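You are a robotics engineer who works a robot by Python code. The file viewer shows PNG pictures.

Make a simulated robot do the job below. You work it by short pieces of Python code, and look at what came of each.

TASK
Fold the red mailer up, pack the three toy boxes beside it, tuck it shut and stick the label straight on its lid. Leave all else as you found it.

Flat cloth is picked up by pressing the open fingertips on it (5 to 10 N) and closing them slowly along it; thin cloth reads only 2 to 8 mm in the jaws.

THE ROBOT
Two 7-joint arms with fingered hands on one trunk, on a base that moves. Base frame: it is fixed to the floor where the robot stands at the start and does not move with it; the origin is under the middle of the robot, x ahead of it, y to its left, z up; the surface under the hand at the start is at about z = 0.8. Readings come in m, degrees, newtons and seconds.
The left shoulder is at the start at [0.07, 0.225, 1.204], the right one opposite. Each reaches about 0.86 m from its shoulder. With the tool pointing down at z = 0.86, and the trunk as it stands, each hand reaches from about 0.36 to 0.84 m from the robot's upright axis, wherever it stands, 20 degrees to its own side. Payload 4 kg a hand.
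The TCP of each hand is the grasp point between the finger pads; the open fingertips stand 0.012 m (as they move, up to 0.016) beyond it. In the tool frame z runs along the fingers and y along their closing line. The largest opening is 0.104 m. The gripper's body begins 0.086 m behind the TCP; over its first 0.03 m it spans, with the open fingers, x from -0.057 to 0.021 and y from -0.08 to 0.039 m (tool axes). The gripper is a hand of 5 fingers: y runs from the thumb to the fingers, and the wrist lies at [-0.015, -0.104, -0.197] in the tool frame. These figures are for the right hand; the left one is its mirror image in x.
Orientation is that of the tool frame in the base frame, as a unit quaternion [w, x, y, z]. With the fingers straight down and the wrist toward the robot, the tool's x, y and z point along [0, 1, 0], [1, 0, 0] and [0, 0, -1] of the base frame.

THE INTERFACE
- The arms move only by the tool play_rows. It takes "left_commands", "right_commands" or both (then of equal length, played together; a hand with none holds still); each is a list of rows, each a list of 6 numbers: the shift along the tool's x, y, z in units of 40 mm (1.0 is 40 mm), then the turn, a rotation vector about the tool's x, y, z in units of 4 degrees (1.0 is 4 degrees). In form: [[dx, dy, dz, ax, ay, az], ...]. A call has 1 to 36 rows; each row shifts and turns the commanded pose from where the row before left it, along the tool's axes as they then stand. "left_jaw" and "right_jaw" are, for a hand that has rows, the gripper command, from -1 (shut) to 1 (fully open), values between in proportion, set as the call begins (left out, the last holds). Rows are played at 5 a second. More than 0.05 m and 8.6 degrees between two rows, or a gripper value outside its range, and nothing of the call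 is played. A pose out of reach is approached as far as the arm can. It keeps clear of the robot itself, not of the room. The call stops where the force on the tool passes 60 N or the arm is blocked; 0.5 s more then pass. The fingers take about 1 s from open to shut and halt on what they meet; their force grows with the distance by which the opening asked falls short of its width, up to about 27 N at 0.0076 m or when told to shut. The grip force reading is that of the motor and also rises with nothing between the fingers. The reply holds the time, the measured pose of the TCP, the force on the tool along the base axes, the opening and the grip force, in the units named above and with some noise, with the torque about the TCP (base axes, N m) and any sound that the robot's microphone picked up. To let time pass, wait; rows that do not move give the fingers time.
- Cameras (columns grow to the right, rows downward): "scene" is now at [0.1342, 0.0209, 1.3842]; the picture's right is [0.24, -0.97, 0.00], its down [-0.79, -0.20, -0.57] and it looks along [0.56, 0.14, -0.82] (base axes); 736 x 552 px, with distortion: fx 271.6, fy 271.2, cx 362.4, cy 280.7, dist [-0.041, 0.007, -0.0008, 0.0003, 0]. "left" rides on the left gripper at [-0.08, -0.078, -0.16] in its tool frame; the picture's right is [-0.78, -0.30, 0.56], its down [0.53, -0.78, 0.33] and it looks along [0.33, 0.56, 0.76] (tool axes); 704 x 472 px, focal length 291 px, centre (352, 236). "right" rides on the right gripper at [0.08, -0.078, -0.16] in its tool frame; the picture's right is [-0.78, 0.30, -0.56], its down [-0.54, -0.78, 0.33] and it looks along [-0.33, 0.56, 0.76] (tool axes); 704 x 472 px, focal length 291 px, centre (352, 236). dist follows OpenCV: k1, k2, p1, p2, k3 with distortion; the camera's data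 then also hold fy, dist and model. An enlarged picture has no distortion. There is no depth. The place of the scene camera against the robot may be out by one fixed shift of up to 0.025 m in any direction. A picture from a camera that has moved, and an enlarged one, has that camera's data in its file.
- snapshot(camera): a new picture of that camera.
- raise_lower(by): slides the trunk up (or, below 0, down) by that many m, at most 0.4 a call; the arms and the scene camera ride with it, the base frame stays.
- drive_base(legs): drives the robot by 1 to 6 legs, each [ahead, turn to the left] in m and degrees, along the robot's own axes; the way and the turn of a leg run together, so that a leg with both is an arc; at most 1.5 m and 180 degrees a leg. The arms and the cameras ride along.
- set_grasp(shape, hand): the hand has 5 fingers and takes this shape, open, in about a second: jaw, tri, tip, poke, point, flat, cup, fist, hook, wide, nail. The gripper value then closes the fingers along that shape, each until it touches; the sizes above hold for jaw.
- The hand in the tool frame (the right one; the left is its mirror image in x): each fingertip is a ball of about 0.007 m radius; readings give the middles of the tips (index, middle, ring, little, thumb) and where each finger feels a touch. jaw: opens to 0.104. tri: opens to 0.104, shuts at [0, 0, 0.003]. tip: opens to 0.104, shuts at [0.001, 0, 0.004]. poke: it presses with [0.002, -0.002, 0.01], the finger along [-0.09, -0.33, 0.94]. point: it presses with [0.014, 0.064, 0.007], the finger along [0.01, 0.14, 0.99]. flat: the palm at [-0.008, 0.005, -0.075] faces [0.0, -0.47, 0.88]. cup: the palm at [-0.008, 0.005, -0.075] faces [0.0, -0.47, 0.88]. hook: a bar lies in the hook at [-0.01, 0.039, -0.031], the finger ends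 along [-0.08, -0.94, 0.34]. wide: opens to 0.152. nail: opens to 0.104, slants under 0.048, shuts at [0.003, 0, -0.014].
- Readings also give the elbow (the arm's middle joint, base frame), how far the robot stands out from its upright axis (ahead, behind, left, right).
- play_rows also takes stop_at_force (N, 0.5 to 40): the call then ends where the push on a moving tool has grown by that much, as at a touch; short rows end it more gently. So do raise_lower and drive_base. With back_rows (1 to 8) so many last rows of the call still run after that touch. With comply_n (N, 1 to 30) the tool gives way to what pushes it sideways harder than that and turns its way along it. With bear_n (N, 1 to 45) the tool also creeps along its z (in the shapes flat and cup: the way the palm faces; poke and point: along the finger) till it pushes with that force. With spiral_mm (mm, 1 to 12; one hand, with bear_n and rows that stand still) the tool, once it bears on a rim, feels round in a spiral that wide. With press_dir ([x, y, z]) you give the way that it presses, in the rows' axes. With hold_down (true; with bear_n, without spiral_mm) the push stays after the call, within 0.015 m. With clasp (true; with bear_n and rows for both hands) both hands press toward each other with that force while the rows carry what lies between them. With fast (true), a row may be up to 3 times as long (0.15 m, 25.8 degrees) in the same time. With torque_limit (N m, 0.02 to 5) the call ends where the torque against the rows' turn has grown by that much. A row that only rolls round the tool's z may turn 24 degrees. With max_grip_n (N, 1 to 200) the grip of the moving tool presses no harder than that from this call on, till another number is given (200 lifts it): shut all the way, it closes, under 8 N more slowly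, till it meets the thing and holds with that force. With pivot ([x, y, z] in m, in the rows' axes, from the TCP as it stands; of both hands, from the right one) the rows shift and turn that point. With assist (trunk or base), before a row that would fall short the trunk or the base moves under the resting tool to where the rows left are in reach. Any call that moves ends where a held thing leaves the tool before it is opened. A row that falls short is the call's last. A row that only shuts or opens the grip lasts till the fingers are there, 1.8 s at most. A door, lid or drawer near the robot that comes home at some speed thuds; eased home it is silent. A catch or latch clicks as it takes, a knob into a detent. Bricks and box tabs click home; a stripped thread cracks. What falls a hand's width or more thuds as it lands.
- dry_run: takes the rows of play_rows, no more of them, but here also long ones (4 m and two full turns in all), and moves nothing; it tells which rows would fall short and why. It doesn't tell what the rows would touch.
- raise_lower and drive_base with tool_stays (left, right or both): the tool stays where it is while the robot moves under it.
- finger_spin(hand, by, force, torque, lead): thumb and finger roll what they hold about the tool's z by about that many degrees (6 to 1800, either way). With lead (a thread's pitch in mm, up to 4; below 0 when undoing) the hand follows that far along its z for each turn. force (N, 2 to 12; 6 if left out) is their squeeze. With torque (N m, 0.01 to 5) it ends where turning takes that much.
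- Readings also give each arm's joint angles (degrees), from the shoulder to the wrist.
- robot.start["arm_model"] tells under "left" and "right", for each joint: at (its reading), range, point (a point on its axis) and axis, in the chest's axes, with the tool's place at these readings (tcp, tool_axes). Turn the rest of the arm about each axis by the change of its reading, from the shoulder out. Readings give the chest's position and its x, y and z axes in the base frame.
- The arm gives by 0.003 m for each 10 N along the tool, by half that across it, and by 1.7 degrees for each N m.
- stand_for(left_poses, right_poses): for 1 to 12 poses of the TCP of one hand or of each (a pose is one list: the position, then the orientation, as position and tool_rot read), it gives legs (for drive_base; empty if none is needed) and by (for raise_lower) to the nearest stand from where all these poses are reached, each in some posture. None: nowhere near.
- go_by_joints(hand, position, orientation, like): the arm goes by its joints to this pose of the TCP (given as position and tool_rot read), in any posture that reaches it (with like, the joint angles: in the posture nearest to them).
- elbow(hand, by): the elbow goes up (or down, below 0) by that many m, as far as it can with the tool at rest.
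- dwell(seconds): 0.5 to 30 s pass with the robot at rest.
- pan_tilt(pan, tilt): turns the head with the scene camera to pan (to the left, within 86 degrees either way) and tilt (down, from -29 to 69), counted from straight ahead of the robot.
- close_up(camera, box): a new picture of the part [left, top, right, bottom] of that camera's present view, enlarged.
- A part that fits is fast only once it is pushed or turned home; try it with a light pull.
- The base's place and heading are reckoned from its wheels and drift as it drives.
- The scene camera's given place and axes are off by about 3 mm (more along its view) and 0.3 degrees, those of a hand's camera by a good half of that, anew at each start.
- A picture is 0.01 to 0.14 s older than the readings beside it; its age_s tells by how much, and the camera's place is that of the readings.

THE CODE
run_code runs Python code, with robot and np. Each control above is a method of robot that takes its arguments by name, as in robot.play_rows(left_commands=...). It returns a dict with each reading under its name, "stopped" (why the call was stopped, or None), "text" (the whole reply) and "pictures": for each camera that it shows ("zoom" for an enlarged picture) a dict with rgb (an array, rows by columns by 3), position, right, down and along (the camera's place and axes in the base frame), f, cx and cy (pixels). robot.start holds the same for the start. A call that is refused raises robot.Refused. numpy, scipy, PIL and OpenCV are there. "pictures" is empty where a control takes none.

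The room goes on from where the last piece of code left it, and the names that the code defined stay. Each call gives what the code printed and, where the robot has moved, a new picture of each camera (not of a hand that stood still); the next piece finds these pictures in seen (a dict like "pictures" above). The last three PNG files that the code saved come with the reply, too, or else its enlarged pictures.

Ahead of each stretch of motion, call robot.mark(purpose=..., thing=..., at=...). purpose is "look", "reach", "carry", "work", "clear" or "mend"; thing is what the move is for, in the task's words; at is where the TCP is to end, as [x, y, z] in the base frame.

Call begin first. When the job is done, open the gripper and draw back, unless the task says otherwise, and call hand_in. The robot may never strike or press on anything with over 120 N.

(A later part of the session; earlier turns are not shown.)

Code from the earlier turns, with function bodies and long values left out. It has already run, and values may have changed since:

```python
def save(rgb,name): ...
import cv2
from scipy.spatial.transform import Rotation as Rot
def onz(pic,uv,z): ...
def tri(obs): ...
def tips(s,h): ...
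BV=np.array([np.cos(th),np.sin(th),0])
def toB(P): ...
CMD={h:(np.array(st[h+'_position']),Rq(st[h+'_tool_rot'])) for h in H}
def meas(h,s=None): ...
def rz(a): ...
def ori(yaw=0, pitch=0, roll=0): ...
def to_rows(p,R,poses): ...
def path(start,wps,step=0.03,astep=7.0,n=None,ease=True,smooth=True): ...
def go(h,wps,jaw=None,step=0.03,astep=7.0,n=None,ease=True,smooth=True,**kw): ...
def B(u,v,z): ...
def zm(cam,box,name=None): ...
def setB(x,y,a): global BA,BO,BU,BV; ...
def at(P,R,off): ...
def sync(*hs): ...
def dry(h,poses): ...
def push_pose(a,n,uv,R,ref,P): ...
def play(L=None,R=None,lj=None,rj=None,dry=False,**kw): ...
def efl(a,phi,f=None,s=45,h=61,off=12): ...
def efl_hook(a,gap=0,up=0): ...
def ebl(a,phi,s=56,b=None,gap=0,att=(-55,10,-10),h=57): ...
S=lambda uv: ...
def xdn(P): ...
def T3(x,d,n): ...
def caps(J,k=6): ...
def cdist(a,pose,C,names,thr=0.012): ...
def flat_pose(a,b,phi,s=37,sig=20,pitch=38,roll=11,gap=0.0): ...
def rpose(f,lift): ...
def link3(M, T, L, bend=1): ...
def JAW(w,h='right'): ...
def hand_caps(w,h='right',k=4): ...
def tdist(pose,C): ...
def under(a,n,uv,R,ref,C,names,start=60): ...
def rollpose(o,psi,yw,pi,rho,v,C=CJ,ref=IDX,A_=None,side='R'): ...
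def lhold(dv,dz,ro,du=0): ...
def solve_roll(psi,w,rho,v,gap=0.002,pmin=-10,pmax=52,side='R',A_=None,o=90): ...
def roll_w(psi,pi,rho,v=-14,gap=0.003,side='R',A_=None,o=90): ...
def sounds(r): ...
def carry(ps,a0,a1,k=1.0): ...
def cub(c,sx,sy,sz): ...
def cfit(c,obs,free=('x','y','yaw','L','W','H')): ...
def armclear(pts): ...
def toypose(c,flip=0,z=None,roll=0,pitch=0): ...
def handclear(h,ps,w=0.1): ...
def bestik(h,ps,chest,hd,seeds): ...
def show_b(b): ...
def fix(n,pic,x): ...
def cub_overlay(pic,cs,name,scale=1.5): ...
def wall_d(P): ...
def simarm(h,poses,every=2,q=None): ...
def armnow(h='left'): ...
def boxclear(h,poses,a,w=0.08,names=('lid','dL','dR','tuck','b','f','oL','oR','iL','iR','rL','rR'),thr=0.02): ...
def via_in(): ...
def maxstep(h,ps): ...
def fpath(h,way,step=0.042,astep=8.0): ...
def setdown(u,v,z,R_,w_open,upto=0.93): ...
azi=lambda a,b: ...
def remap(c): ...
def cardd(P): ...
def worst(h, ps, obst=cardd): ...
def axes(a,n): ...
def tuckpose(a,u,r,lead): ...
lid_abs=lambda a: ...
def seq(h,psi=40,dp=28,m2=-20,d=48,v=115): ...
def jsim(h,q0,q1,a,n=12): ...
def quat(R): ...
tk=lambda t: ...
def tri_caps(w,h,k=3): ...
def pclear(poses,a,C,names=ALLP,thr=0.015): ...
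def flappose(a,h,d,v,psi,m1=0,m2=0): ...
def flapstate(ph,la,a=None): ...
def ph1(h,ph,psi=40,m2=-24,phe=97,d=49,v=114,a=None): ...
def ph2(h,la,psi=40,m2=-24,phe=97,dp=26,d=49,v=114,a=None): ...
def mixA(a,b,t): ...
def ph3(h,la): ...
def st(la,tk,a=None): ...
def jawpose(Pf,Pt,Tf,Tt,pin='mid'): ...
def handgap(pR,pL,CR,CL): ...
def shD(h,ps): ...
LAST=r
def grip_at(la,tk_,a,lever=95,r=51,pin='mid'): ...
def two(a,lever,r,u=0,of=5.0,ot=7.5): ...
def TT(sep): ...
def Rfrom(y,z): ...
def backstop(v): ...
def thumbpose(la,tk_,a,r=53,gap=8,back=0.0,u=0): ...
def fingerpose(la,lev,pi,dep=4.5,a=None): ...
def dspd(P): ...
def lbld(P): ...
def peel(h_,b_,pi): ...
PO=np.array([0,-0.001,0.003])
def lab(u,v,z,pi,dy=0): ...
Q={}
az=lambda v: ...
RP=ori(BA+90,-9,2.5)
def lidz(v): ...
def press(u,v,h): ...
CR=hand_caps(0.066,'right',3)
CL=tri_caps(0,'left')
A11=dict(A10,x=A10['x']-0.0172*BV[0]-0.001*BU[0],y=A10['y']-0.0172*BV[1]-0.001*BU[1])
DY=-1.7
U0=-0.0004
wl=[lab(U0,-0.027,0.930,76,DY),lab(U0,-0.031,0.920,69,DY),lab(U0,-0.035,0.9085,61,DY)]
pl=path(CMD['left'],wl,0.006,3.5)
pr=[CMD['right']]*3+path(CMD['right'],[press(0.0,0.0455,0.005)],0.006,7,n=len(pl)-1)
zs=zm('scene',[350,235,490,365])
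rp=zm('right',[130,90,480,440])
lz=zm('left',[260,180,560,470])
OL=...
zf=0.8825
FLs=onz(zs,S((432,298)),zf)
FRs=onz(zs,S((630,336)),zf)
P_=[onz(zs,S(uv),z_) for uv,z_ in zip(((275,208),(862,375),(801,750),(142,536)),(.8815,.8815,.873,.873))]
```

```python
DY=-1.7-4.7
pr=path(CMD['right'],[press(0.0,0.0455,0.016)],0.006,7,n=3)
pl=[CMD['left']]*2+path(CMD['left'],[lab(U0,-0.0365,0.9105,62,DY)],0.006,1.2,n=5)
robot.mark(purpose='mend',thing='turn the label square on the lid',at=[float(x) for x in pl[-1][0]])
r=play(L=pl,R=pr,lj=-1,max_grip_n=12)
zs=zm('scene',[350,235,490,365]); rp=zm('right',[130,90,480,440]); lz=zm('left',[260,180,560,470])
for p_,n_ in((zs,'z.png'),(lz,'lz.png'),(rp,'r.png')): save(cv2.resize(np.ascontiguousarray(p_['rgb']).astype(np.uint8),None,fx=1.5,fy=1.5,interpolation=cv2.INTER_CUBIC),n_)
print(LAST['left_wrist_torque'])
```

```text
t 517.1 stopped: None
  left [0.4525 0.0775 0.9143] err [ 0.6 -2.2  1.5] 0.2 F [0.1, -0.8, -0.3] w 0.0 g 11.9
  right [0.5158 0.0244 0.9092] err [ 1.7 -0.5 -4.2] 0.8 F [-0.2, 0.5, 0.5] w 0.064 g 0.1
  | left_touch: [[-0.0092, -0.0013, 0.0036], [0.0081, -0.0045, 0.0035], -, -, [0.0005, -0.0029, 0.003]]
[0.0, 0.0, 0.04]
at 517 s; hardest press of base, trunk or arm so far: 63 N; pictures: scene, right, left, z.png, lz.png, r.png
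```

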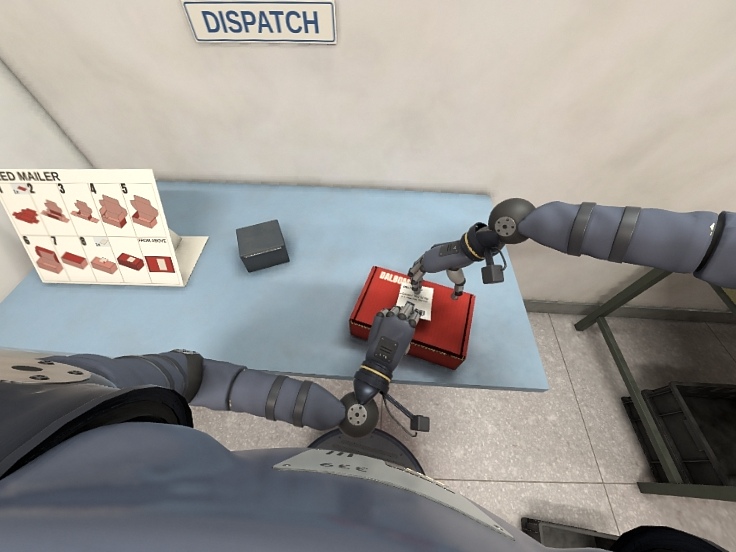

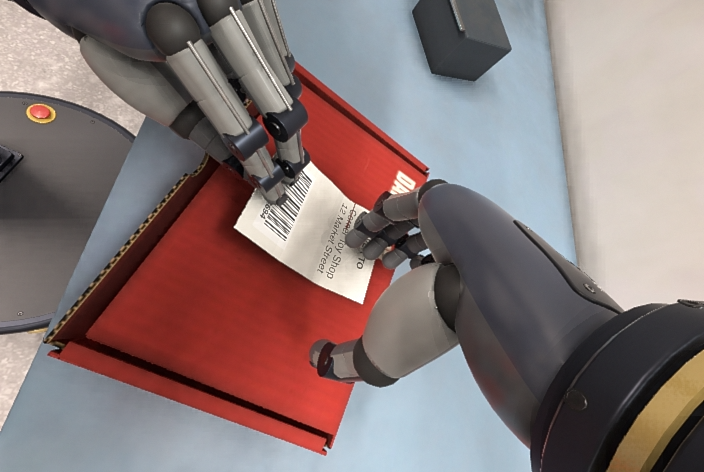

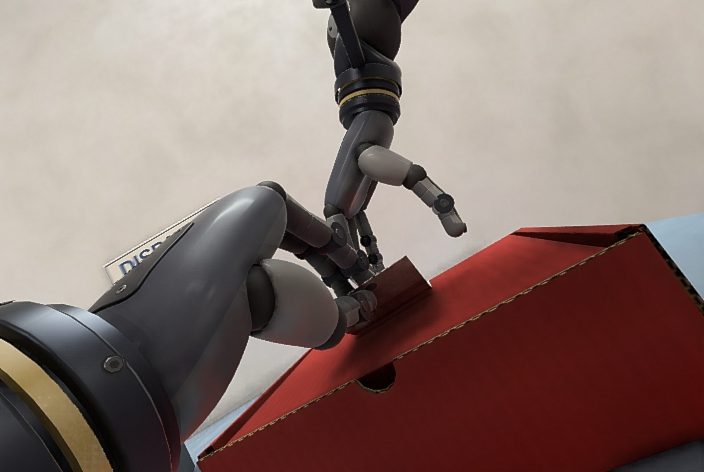

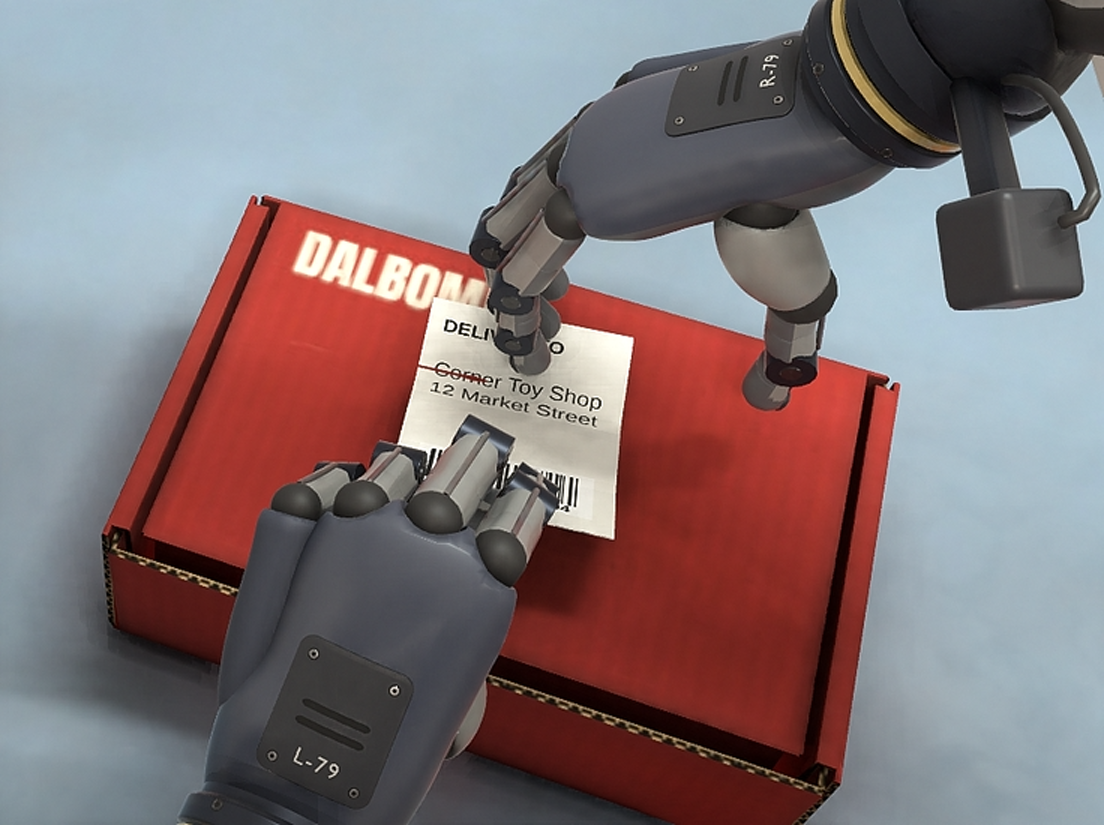

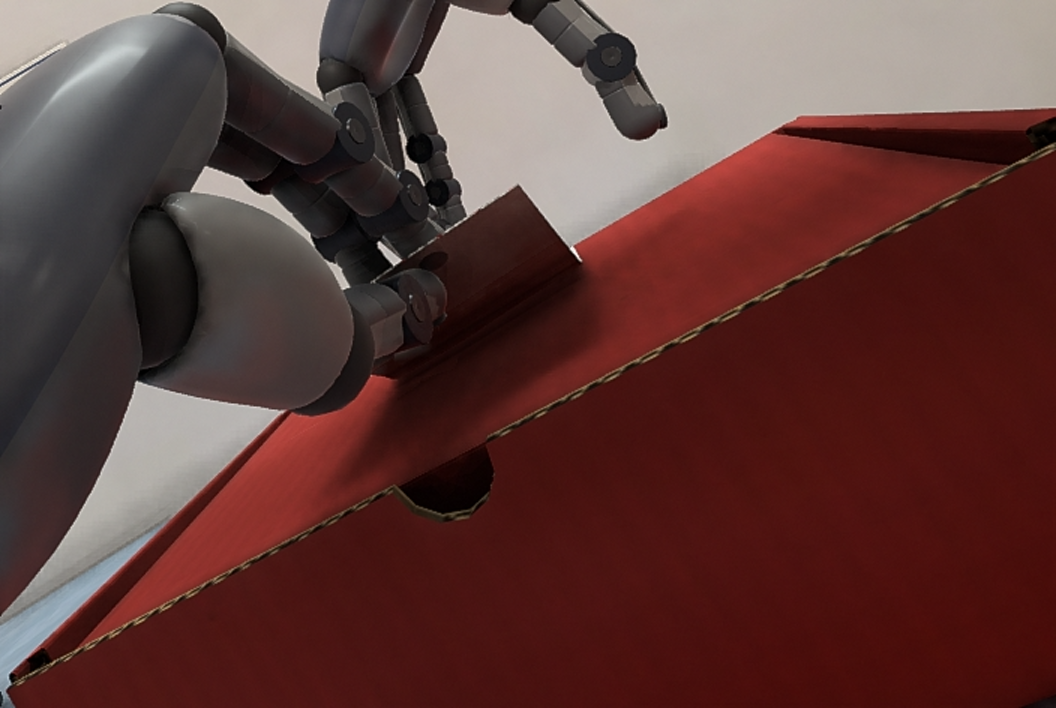

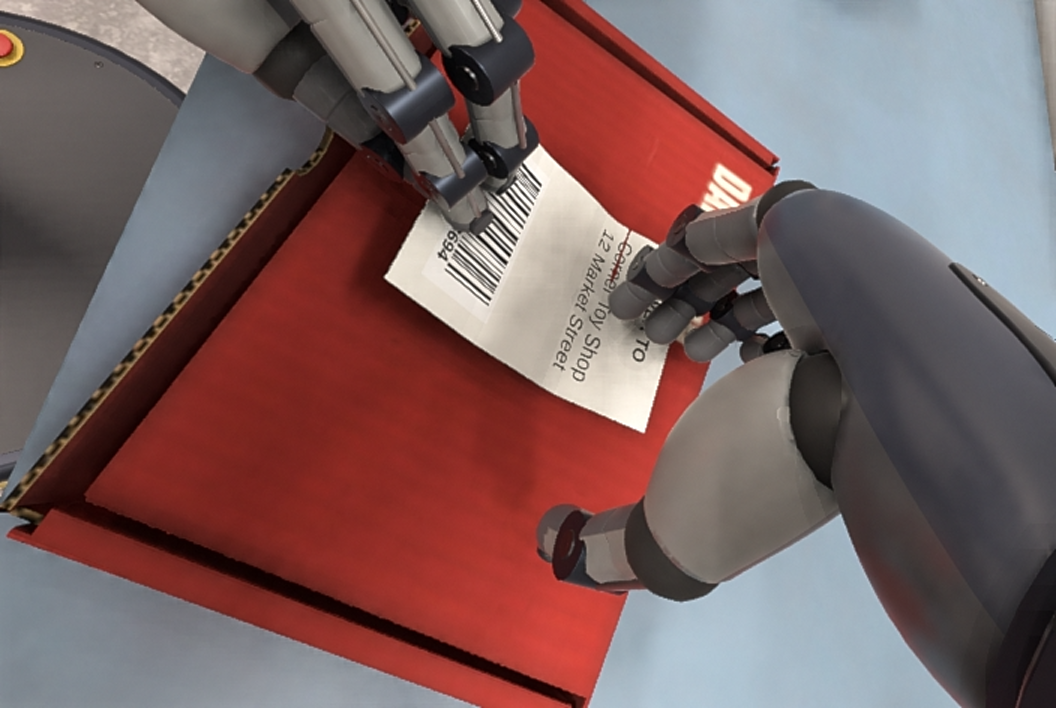

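```python
print(np.round(toB(meas('left')[0]+meas('left')[1]@PO),4),LAST['left_fingertips'])
J=np.array([0.0338,0.880]); c=toB(CMD['left'][0]+CMD['left'][1]@PO); R0_=np.hypot(c[1]-J[0],c[2]-J[1]); e0=np.degrees(np.arctan2(c[2]-J[1],J[0]-c[1])); print(R0_,e0)
def arc(e,rad,pi,dy): return lab(U0,J[0]-rad*np.cos(np.radians(e)),J[1]+rad*np.sin(np.radians(e)),pi,dy)
arcs=[arc(28,R0_-0.001,62,-4.5),arc(33,R0_-0.0015,61,-2.5),arc(38,R0_-0.0015,60,-0.5),arc(43,R0_-0.0015,59,1.5),arc(48,R0_-0.001,58,3)]
pull=[arc(48+k*0.7,R0_+0.002*k,58,3) for k in range(1,9)]
hp=press(0.064,0.032,0.0)
print(min(handgap(hp,b_,CR,CL) for b_ in arcs+pull))
pr=path(CMD['right'],[press(0.03,0.041,0.022),press(0.064,0.032,0.014),press(0.064,0.032,0.003)],0.014,7)
r=robot.dry_run(left_commands=to_rows(*CMD['left'],[CMD['left']]*len(pr)+arcs+pull),right_commands=to_rows(*CMD['right'],pr+[hp]*13)); print(r['text'].split('\n')[0])
assert r['text'].startswith('every')
robot.mark(purpose='mend',thing='hold the lid down to peel the askew label',at=[float(x) for x in hp[0]])
r=play(R=pr)
r=play(R=[CMD['right']]*5,bear_n=14,hold_down=True)
```

```text
[ 0.0016 -0.0354  0.912 ] [[-0.0076, 0.0041, 0.0033], [0.0094, 0.0009, 0.0032], [0.0244, -0.0047, -0.0665], [0.0369, -0.0055, -0.0714], [-0.0006, -0.0087, 0.0025]]
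0.07663119469250099 23.453847609549626
(0.037, 'idx', 'idx')
every row is in reach
t 519.2 stopped: None
  left [0.4521 0.0779 0.9143] err [ 0.2 -1.8  1.5] 0.2 F [0.6, 0.0, -0.1] w 0.0 g 12.8
  right [ 0.4875 -0.0342  0.8974] err [ 2.1 -0.3 -2.3] 0.8 F [-1.0, 0.1, 4.8] w 0.0632 g 0.1
  | left_touch: [[-0.0095, -0.0022, 0.0043], [0.009, -0.004, 0.0033], -, -, [-0.0002, -0.0025, 0.0025]]
  | right_touch: [-, [-0.015, 0.039, 0.0119], -, -, -]
t 520.7 stopped: None
  left [0.4498 0.0799 0.914 ] err [-2.1  0.2  1.2] 0.1 F [0.2, -0.4, 0.2] w 0.0 g 12.3
  right [ 0.4847 -0.0328  0.8974] err [-0.   0.2  4.7] 1.4 F [-1.5, -0.4, 15.9] w 0.0624 g 0.1
  | left_mean force: [0.05, -0.05, 0.09]
  | left_touch: [[-0.009, -0.0022, 0.0031], [0.0087, -0.0042, 0.0036], -, -, [0.0, -0.0031, 0.0026]]
  | right_mean force: [-0.73, 0.99, 11.64]
  | right_touch: [-, [-0.0149, 0.0368, 0.0106], -, -, -]
at 521 s; hardest press of base, trunk or arm so far: 63 N; pictures: scene, right
```

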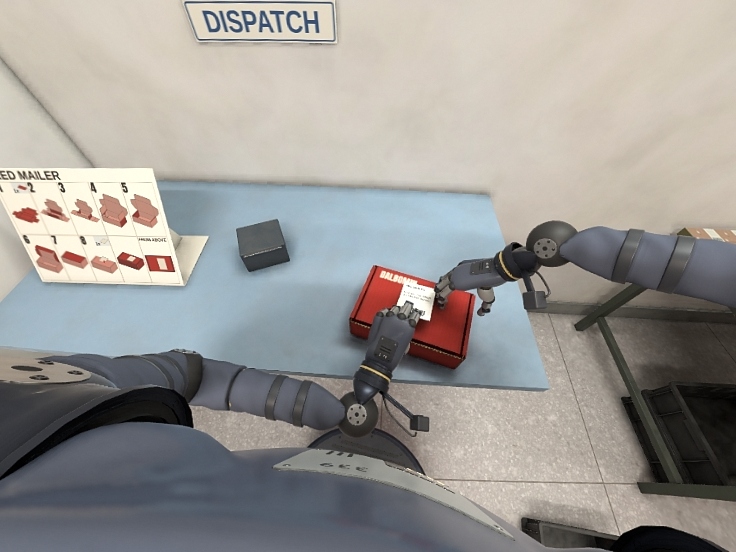

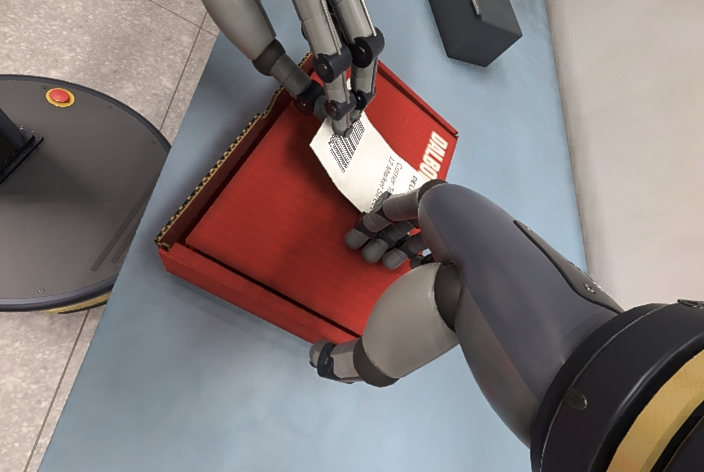

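```python
zs0=zm('scene',[350,235,490,365]); save(cv2.resize(np.ascontiguousarray(zs0['rgb']).astype(np.uint8),None,fx=1.5,fy=1.5,interpolation=cv2.INTER_CUBIC),'z0.png')
robot.mark(purpose='mend',thing='peel the askew label off the lid',at=[float(x) for x in pull[-1][0]])
r=play(L=arcs+pull,lj=-1,max_grip_n=18,stop_at_force=8); print(sounds(r),r['left_fingertips'])
zs=zm('scene',[350,235,490,365]); rp=zm('right',[200,30,500,330]); lz=zm('left',[260,180,560,470])
for p_,n_ in((lz,'lz.png'),(rp,'r.png')): save(cv2.resize(np.ascontiguousarray(p_['rgb']).astype(np.uint8),None,fx=1.5,fy=1.5,interpolation=cv2.INTER_CUBIC),n_)
```

```text
t 524.8 stopped: None
  left [0.467  0.0749 0.958 ] err [ 0.1 -0.7  1. ] 0.6 F [0.4, -0.1, 0.0] w 0.0 g 18.2
  right [ 0.4851 -0.0348  0.8974] err [ 0.4 -1.8  4.7] 1.2 F [-2.5, -3.5, 14.6] w 0.0636 g 0.1
  | left_touch: [[-0.0055, -0.0017, 0.0032], [0.01, -0.0037, 0.0034], -, -, [0.0017, -0.0037, 0.0033]]
  | right_touch: [-, [-0.0147, 0.0385, 0.0119], -, -, -]
['hardest press of base, trunk or arm so far: 63 N', 'stops so far: 1'] [[-0.005, 0.0031, 0.0028], [0.012, 0.0, 0.0028], [0.0244, -0.0047, -0.0665], [0.0369, -0.0055, -0.0714], [0.0009, -0.0078, 0.0026]]
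at 525 s; hardest press of base, trunk or arm so far: 63 N; pictures: scene, left, z0.png, lz.png, r.png
```

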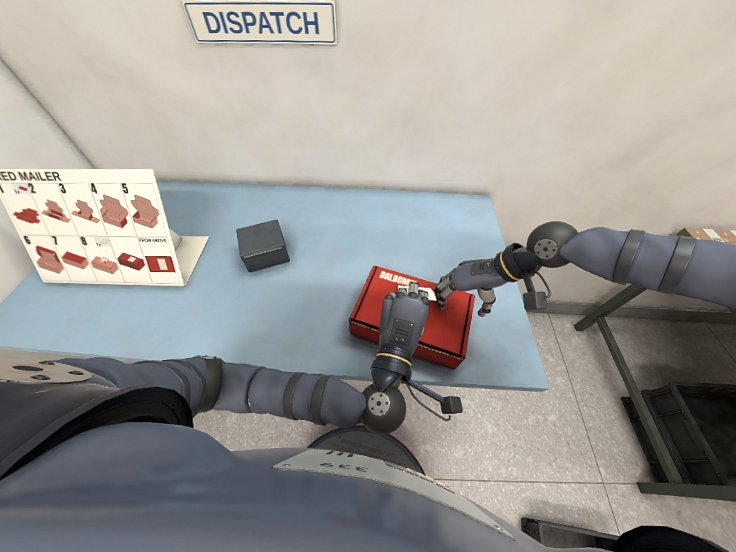

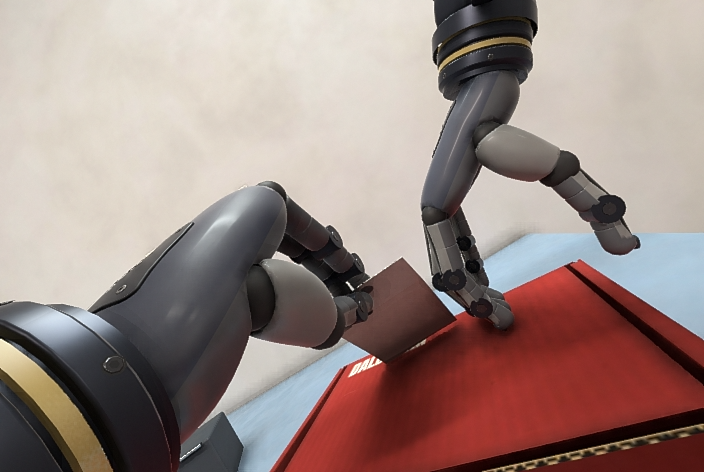

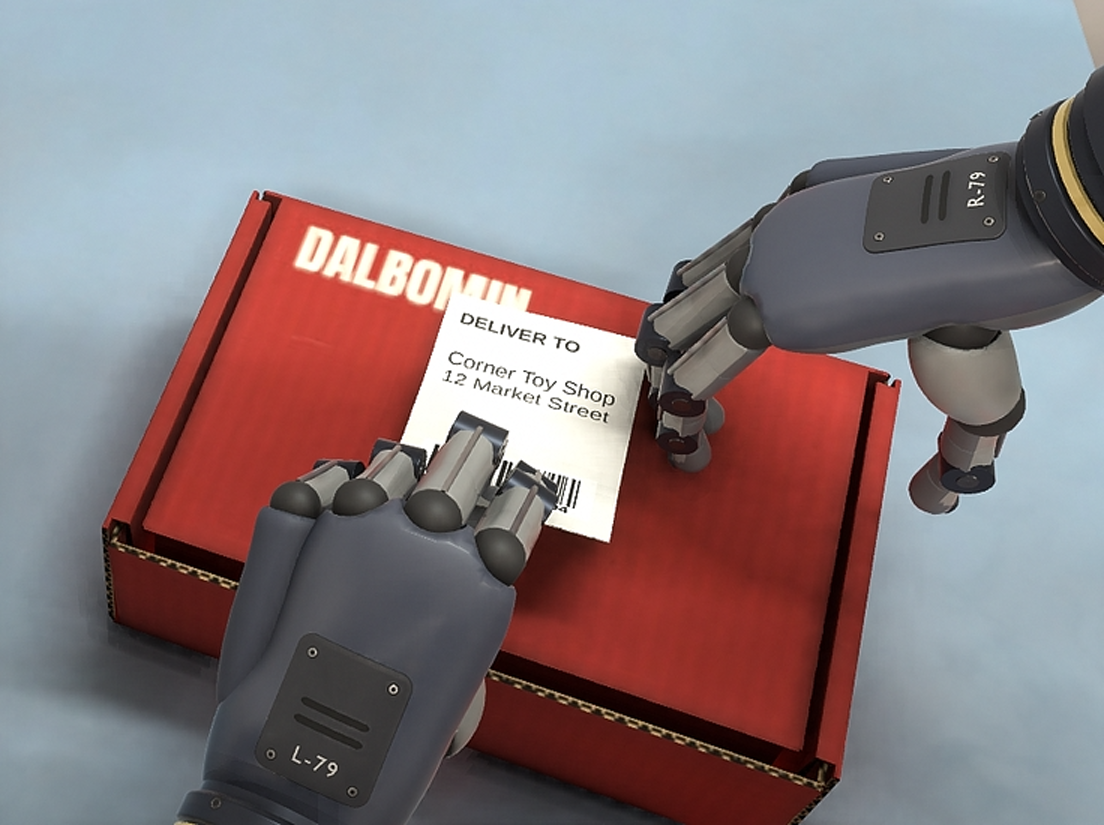

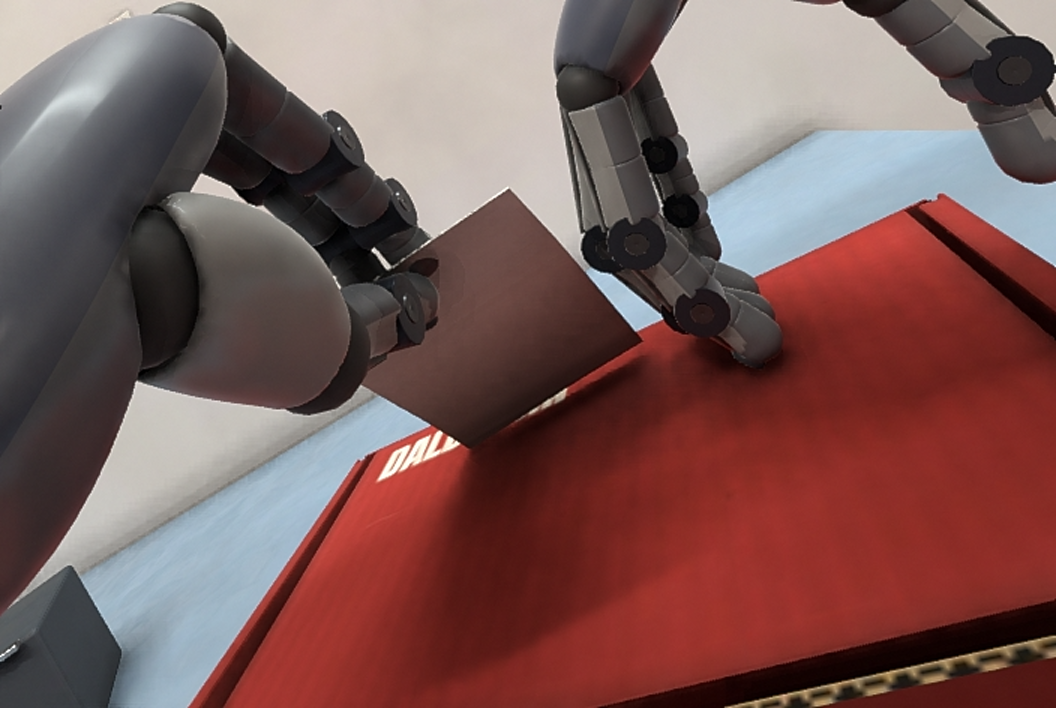

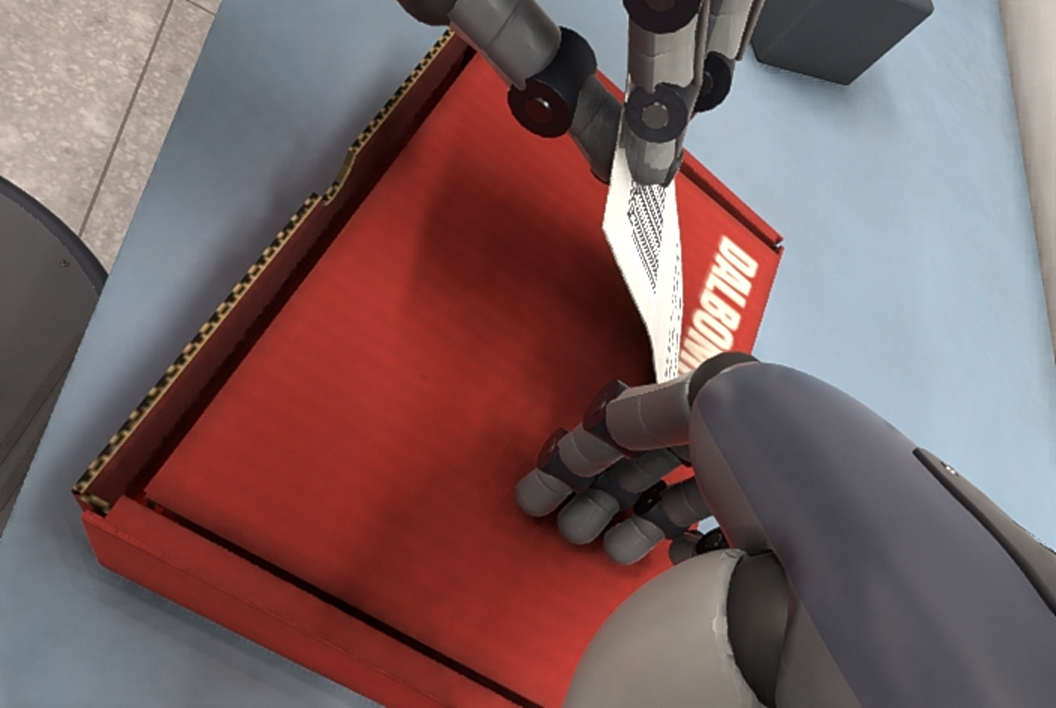

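```python
def lab2(u,v,z,pi,dy,ro): return at(B(u,v,z),Rot.from_rotvec(BV*np.radians(ro)).as_matrix()@ori(BA+dy,pi),PO)
DY=-2.8; RO=4.2; U0=0.001
sync('right'); CMD['right']=(CMD['right'][0],RP)
pl=path(CMD['left'],[lab2(U0,-0.022,0.953,69,0,2),lab2(U0,-0.025,0.939,78,DY,RO)],0.008,4)
pr=path(CMD['right'],[press(0.064,0.036,0.02),press(0.05,0.046,0.04)],0.012,7,n=len(pl))
print(min(handgap(a_,b_,CR,CL) for a_,b_ in zip(pr,pl)))
robot.mark(purpose='mend',thing='level the label over its place on the lid',at=[float(x) for x in pl[-1][0]])
r=play(L=pl+[pl[-1]]*2,R=pr)
zs=zm('scene',[350,235,490,365]); rp=zm('right',[160,60,510,410]); lz=zm('left',[260,180,560,470])
for p_,n_ in((zs,'z.png'),(lz,'lz.png'),(rp,'r.png')): save(cv2.resize(np.ascontiguousarray(p_['rgb']).astype(np.uint8),None,fx=1.5,fy=1.5,interpolation=cv2.INTER_CUBIC),n_)
```

```text
(0.041, 'idx', 'idx')
t 527.4 stopped: None
  left [0.4621 0.0755 0.9418] err [-0.1  0.   1.2] 0.8 F [0.0, -0.8, 0.3] w 0.0 g 17.9
  right [ 0.5034 -0.0244  0.9299] err [ 1.  -0.7 -7.5] 0.8 F [-0.6, -0.4, -0.2] w 0.0642 g 0.0
  | left_mean force: [-0.13, -0.04, -0.11]
  | left_touch: [[-0.0053, -0.002, 0.0031], [0.0103, -0.0041, 0.0029], -, -, [0.0023, -0.0032, 0.0032]]
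  | right_mean force: [-0.04, 0.27, -0.07]
at 527 s; hardest press of base, trunk or arm so far: 63 N; pictures: scene, right, left, z.png, lz.png, r.png
```

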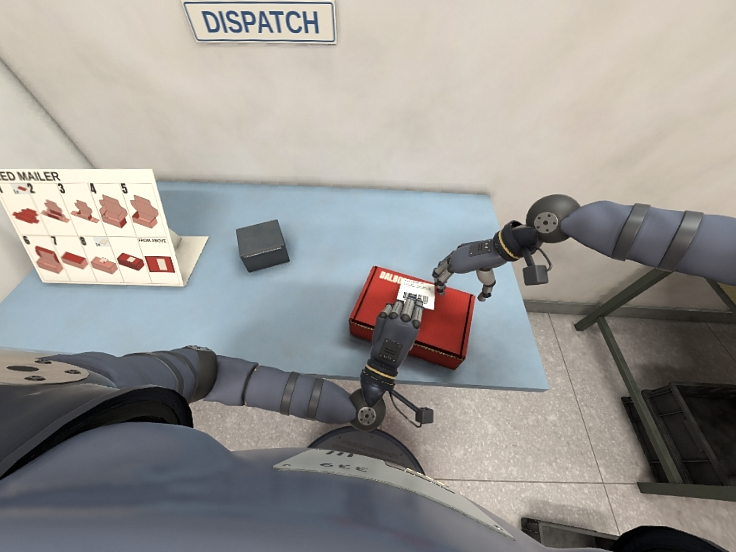

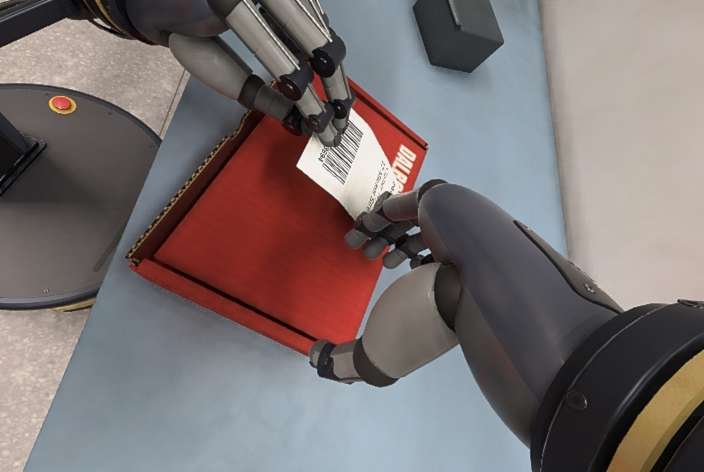

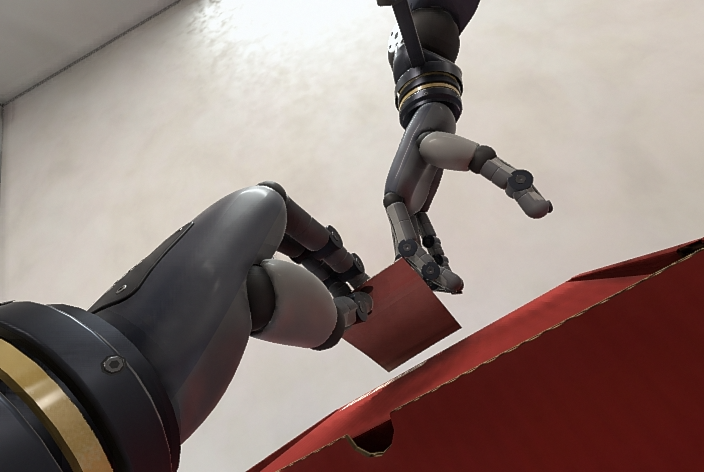

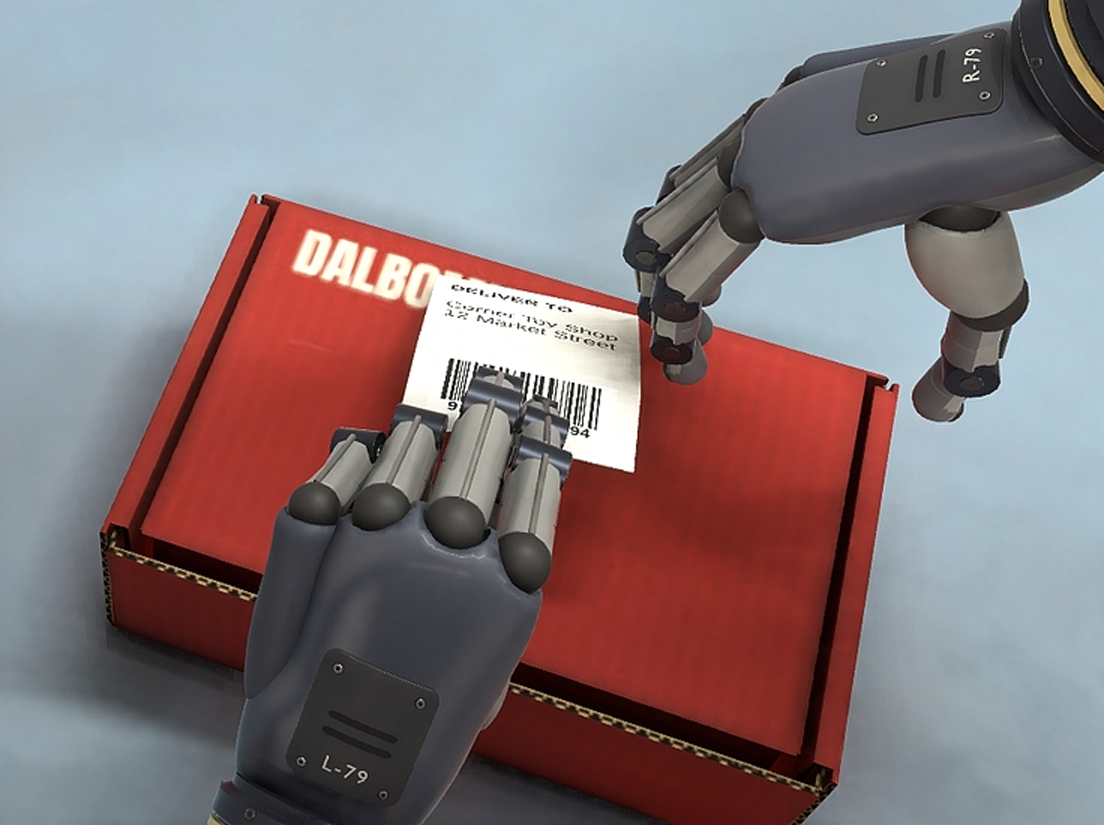

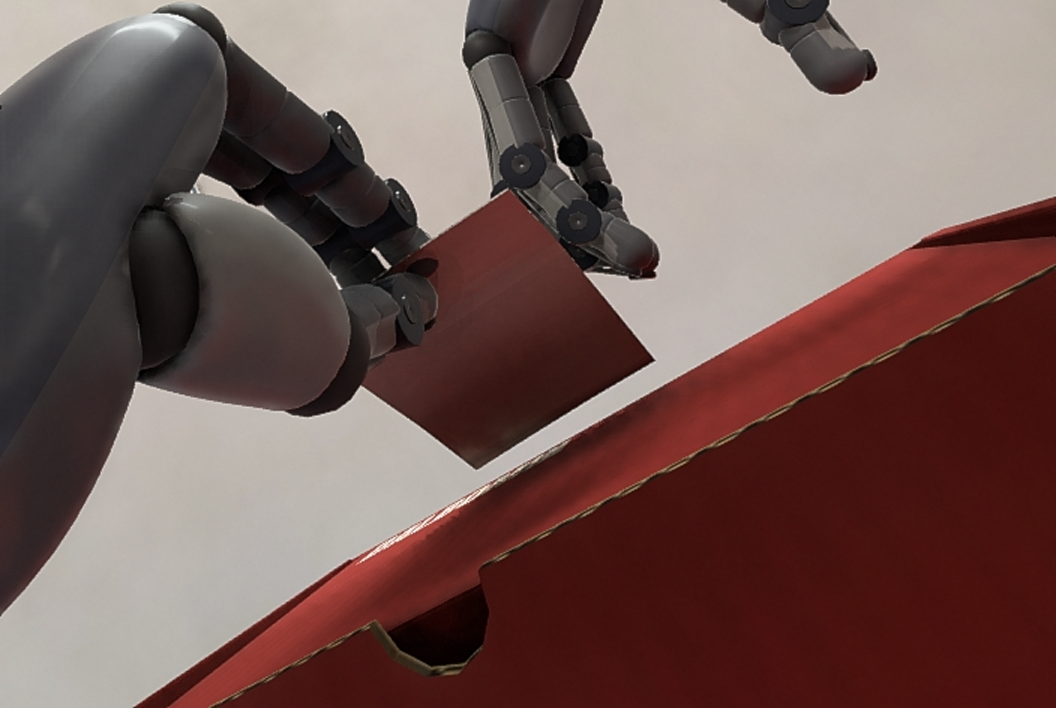

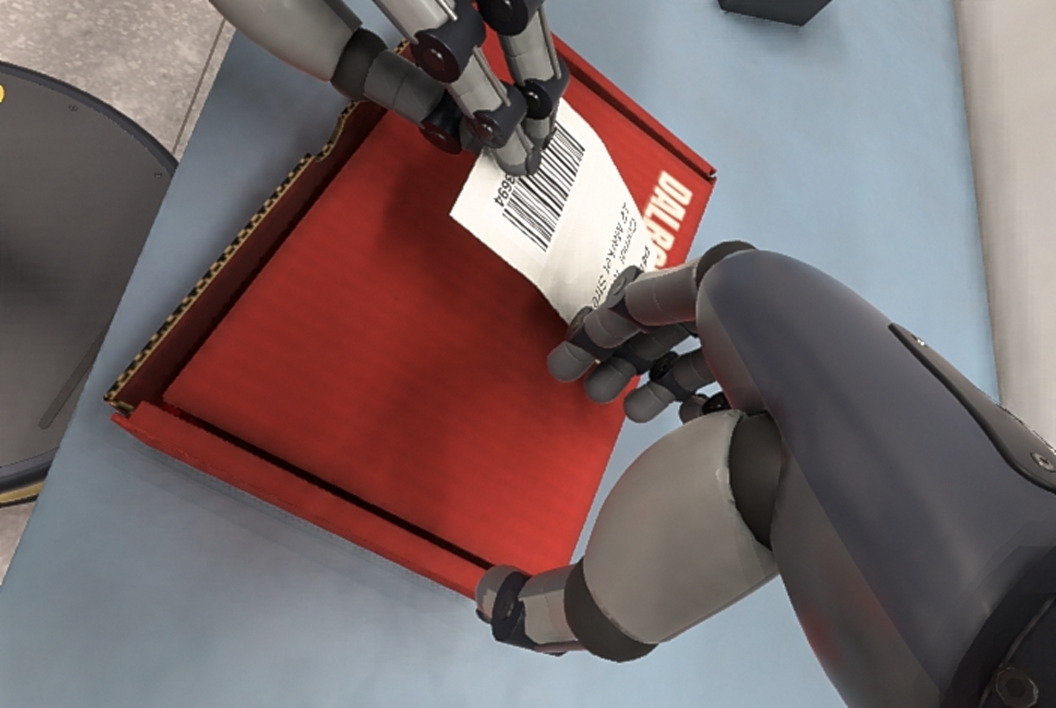

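```python
import time, inspect
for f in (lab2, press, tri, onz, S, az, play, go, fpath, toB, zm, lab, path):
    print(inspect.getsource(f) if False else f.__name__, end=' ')
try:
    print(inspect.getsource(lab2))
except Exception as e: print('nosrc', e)
FL=tri([(zs,S((439,276))),(lz,S((477,469)))])
FR=tri([(zs,S((637,316))),(lz,S((654,360)))])
NR=tri([(zs,S((635,472))),(lz,S((510,189))),(rp,S((450,215)))])
print(FL,FR,NR)
```

```text
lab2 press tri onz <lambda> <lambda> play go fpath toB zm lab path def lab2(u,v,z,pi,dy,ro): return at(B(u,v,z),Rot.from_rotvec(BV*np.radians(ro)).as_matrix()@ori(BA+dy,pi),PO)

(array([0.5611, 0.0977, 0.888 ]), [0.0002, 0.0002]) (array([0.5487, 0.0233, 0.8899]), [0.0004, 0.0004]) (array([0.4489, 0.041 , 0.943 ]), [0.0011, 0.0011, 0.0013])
at 527 s; hardest press of base, trunk or arm so far: 63 N; pictures: none, as the robot has not moved
```

```python
for n,p in (('FL',FL),('FR',FR),('NR',NR)): print(n, toB(p[0]))
print('BA',BA,'A11',A11)
e=FL[0]-FR[0]; print('far edge len',np.linalg.norm(e),'yaw',np.degrees(np.arctan2(e[1],e[0]))-90,'slope',np.degrees(np.arcsin(e[2]/np.linalg.norm(e))))
e=FR[0]-NR[0]; print('right edge len',np.linalg.norm(e),'yaw',np.degrees(np.arctan2(e[1],e[0])))
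zl=0.8815
for uv in [(275,203),(867,374),(802,754),(140,532)]:
    pass
c=[onz(zs,S(uv),z) for uv,z in zip([(275,203),(867,374),(802,754),(140,532)],[0.8818,0.8818,0.874,0.874])]
for p in c: print(p,toB(p))
e=c[0]-c[1]; print('lid far yaw',np.degrees(np.arctan2(e[1],e[0]))-90)
e=c[3]-c[2]; print('lid near yaw',np.degrees(np.arctan2(e[1],e[0]))-90)
print(PO)
print(CMD); print(LAST['text'][:1500])
```

```text
FL [-0.0448  0.0628  0.888 ]
FR [0.0304 0.069  0.8899]
NR [ 0.0377 -0.0322  0.943 ]
BA -14.132329305443607 A11 {'x': np.float64(0.4892758692169999), 'y': np.float64(0.06964482303929308), 'z': 0.8018328357673102, 'yaw': -14.132329305443607, 'f': 86.55918558147711, 'fR': 90, 'tx': 0, 'ty': 0, 'b': 87.47566953885942, 'oR': 90, 'lid': 95.60195935028486, 'dR': 90, 'bR': 90, 'fL': 90, 'bL': 90, 'rR': 85, 'iR': 95, 'oL': 90, 'rL': 85, 'iL': 95, 'dL': 90, 'tuck': 85}
far edge len 0.07546348666723135 yaw -9.42963460978062 slope -1.4823150221313033
right edge len 0.11442281795320572 yaw -10.043559183098324
[0.5948 0.163  0.8818] [-0.1163  0.0796  0.8818]
[ 0.5369 -0.0624  0.8818] [0.1164 0.0784 0.8818]
[ 0.3897 -0.0253  0.874 ] [ 0.1164 -0.0734  0.874 ]
[0.4479 0.2003 0.874 ] [-0.1166 -0.072   0.874 ]
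lid far yaw -14.417835745566649
lid near yaw -14.470642486017226
[ 0.    -0.001  0.003]
{'left': (array([0.4622, 0.0755, 0.9406]), array([[ 0.2906,  0.1814,  0.9395],
       [ 0.954 , -0.13  , -0.27  ],
       [ 0.0732,  0.9748, -0.2109]])), 'right': (array([ 0.5024, -0.0237,  0.9374]), array([[-0.9671,  0.2412, -0.0805],
       [ 0.2505,  0.9578, -0.1409],
       [ 0.0431, -0.1564, -0.9867]]))}
clock: 527.4
left_position: [0.4621, 0.0755, 0.9418]
left_tool_rot: [0.49, 0.641, 0.443, 0.391]
left_wrist_force: [0.0, -0.8, 0.3]
left_mean force: [-0.13, -0.04, -0.11]
left_wrist_torque: [0.03, -0.01, -0.02]
left_gripper_width: 0.0
left_grip_force: 17.9
left_shape: tri
left_fingertips: [[-0.005, 0.0031, 0.0028], [0.012, 0.0, 0.0028], [0.0244, -0.0047, -0.0665], [0.0369, -0.0055, -0.0714], [0.0014, -0.008, 0.0016]]
left_touch: [[-0.0053, -0.002, 0.0031], [0.0103, -0.0041, 0.0029], -, -, [0.0023, -0.0032, 0.0032]]
left_joint angles: [21.2, 22.4, -89.0, 103.1, -95.2, -79.7, 99.9]
left_elbow: [0.2744, 0.4607, 0.9461]
right_position: [0.5034, -0.0244, 0.9299]
right_tool_rot: [-0.038, 0.126, 0.989, -0.074]
right_wrist_force: [-0.6, -0.4, -0.2]
right_mean force: [-0.04, 0.27, -0.07]
right_wrist_torque: [0.02, 0.0, 0.01]
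right_gripper_width: 0.0642
right_grip_force: 0.0
right_shape: jaw
right_fingertips: [[0.0058, 0.04, 0.0039], [-0.0111, 0.0393, 0.0041], [-0.0271, 0.0401, 0.001], [-0.0424, 0.042, -0.0127], [0.0006, -0.0411, 0.0034]]
right_joint angles: [94.2, 41.8, -113.1, 101.2, 108.6, -46.3, -34.2]
right_elbow: [0.3101, -0.3141, 1.2491]
left joints allow a turn about the tool's z of: [240.0, -110.0]
right joints allow a turn about the tool's z of: [180.0, -150.0]
trunk travel left (down, up): [-0.733, 0.207]
robot x, y, heading: [0.0499, 0.1593, -8.4]
stands out: [0.551, 0.27, 0.389, 0.508]
chest position: [0.0476, 0.1592, 1.2375]
chest axes: [[0.9901, -0.1403, -0.0001], [0.1403
at 527 s; hardest press of base, trunk or arm so far: 63 N; pictures: none, as the robot has not moved
```

```python
U0=0.002; DY=-7.5
way=[lab2(U0,-0.0265,0.938,78,DY,4.2),lab2(U0,-0.0295,0.930,77,DY,3.8),lab2(U0,-0.0332,0.921,71,DY,3.5),lab2(U0,-0.0365,0.9125,64,DY,3.5)]
print(dry('left',way))
for w in way: print(shD('left',w), handgap(press(0,0.046,0.005),w,CR,CL), handgap(press(0,0.02,0.005),w,CR,CL), handgap(CMD['right'],w,CR,CL))
am=robot.start['arm_model']['left']
print({k:(v if k!='joints' else '') for k,v in am.items()} if isinstance(am,dict) else am)
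```

```text
every row is in reach
0.425 (0.037, 'idx', 'mid') (0.011, 'idx', 'mid') (0.048, 'idx', 'idx')
0.427 (0.041, 'idx', 'mid') (0.015, 'idx', 'mid') (0.052, 'idx', 'idx')
0.413 (0.044, 'idx', 'mid') (0.018, 'idx', 'mid') (0.056, 'idx', 'idx')
0.396 (0.046, 'idx', 'mid') (0.02, 'idx', 'mid') (0.06, 'idx', 'idx')
{'at': [10.38, 28.98, -3.88, 143.81, 25.45, -110.53, 27.06], 'range': [[-66.0, 170.0], [-23.0, 147.0], [-147.0, 147.0], [2.0, 144.0], [-164.0, 164.0], [-115.0, 115.0], [-172.0, 172.0]], 'point': [[0.0698, 0.155, 0.0001], [0.0698, 0.225, 0.0001], [0.0854, 0.2729, -0.0851], [0.1416, 0.3837, -0.2809], [0.2046, 0.3462, -0.2111], [0.3007, 0.2564, -0.0464], [0.3337, 0.2564, -0.0903]], 'axis': [[0.0, -1.0, 0.0], [0.9836, 0.0, 0.1804], [-0.1578, -0.4846, 0.8604], [0.0206, -0.8727, -0.4878], [-0.4555, 0.4261, -0.7816], [-0.3638, -0.8905, -0.2734], [-0.6011, 0.0002, 0.7992]], 'slides': [False, False, False, False, False, False, False], 'tcp': [0.4049, 0.2413, -0.2437], 'tool_axes': [[0.0002, 1.0, -0.0001], [1.0, -0.0002, -0.0009], [-0.0009, -0.0001, -1.0]]}
at 527 s; hardest press of base, trunk or arm so far: 63 N; pictures: scene
```

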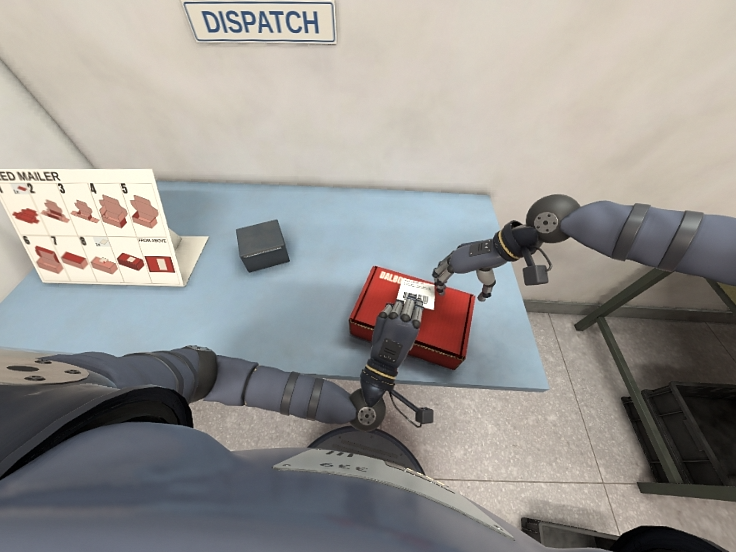

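```python
robot.mark(purpose='carry',thing='label',at=[float(x) for x in way[1][0]])
r=go('left',way[:2],step=0.003,astep=1.6)
print(r['stopped'],meas(r,'left') if False else r['left_position'],r['left_wrist_force'])
time.sleep(1.0)
zs=zm('scene',[350,235,490,365],'zs.png'); lz=zm('left',[260,180,560,470],'lz.png'); rp=zm('right',[160,60,510,410],'rp.png')
```

```text
t 529.5 stopped: None
  left [0.4593 0.0759 0.9335] err [1.7 0.1 1.8] 0.5 F [0.9, 0.4, -0.8] w 0.0 g 18.3
  right [ 0.5036 -0.0245  0.9296] err [ 1.2 -0.8 -7.8] 0.8 F [-0.2, 0.4, 0.8] w 0.0642 g 0.1
  | left_touch: [[-0.005, -0.0016, 0.0032], [0.0092, -0.0037, 0.0028], -, -, [0.0031, -0.0037, 0.0025]]
None [0.4593, 0.0759, 0.9335] [0.9, 0.4, -0.8]
at 529 s; hardest press of base, trunk or arm so far: 63 N; pictures: scene, left, zs.png, lz.png, rp.png
```

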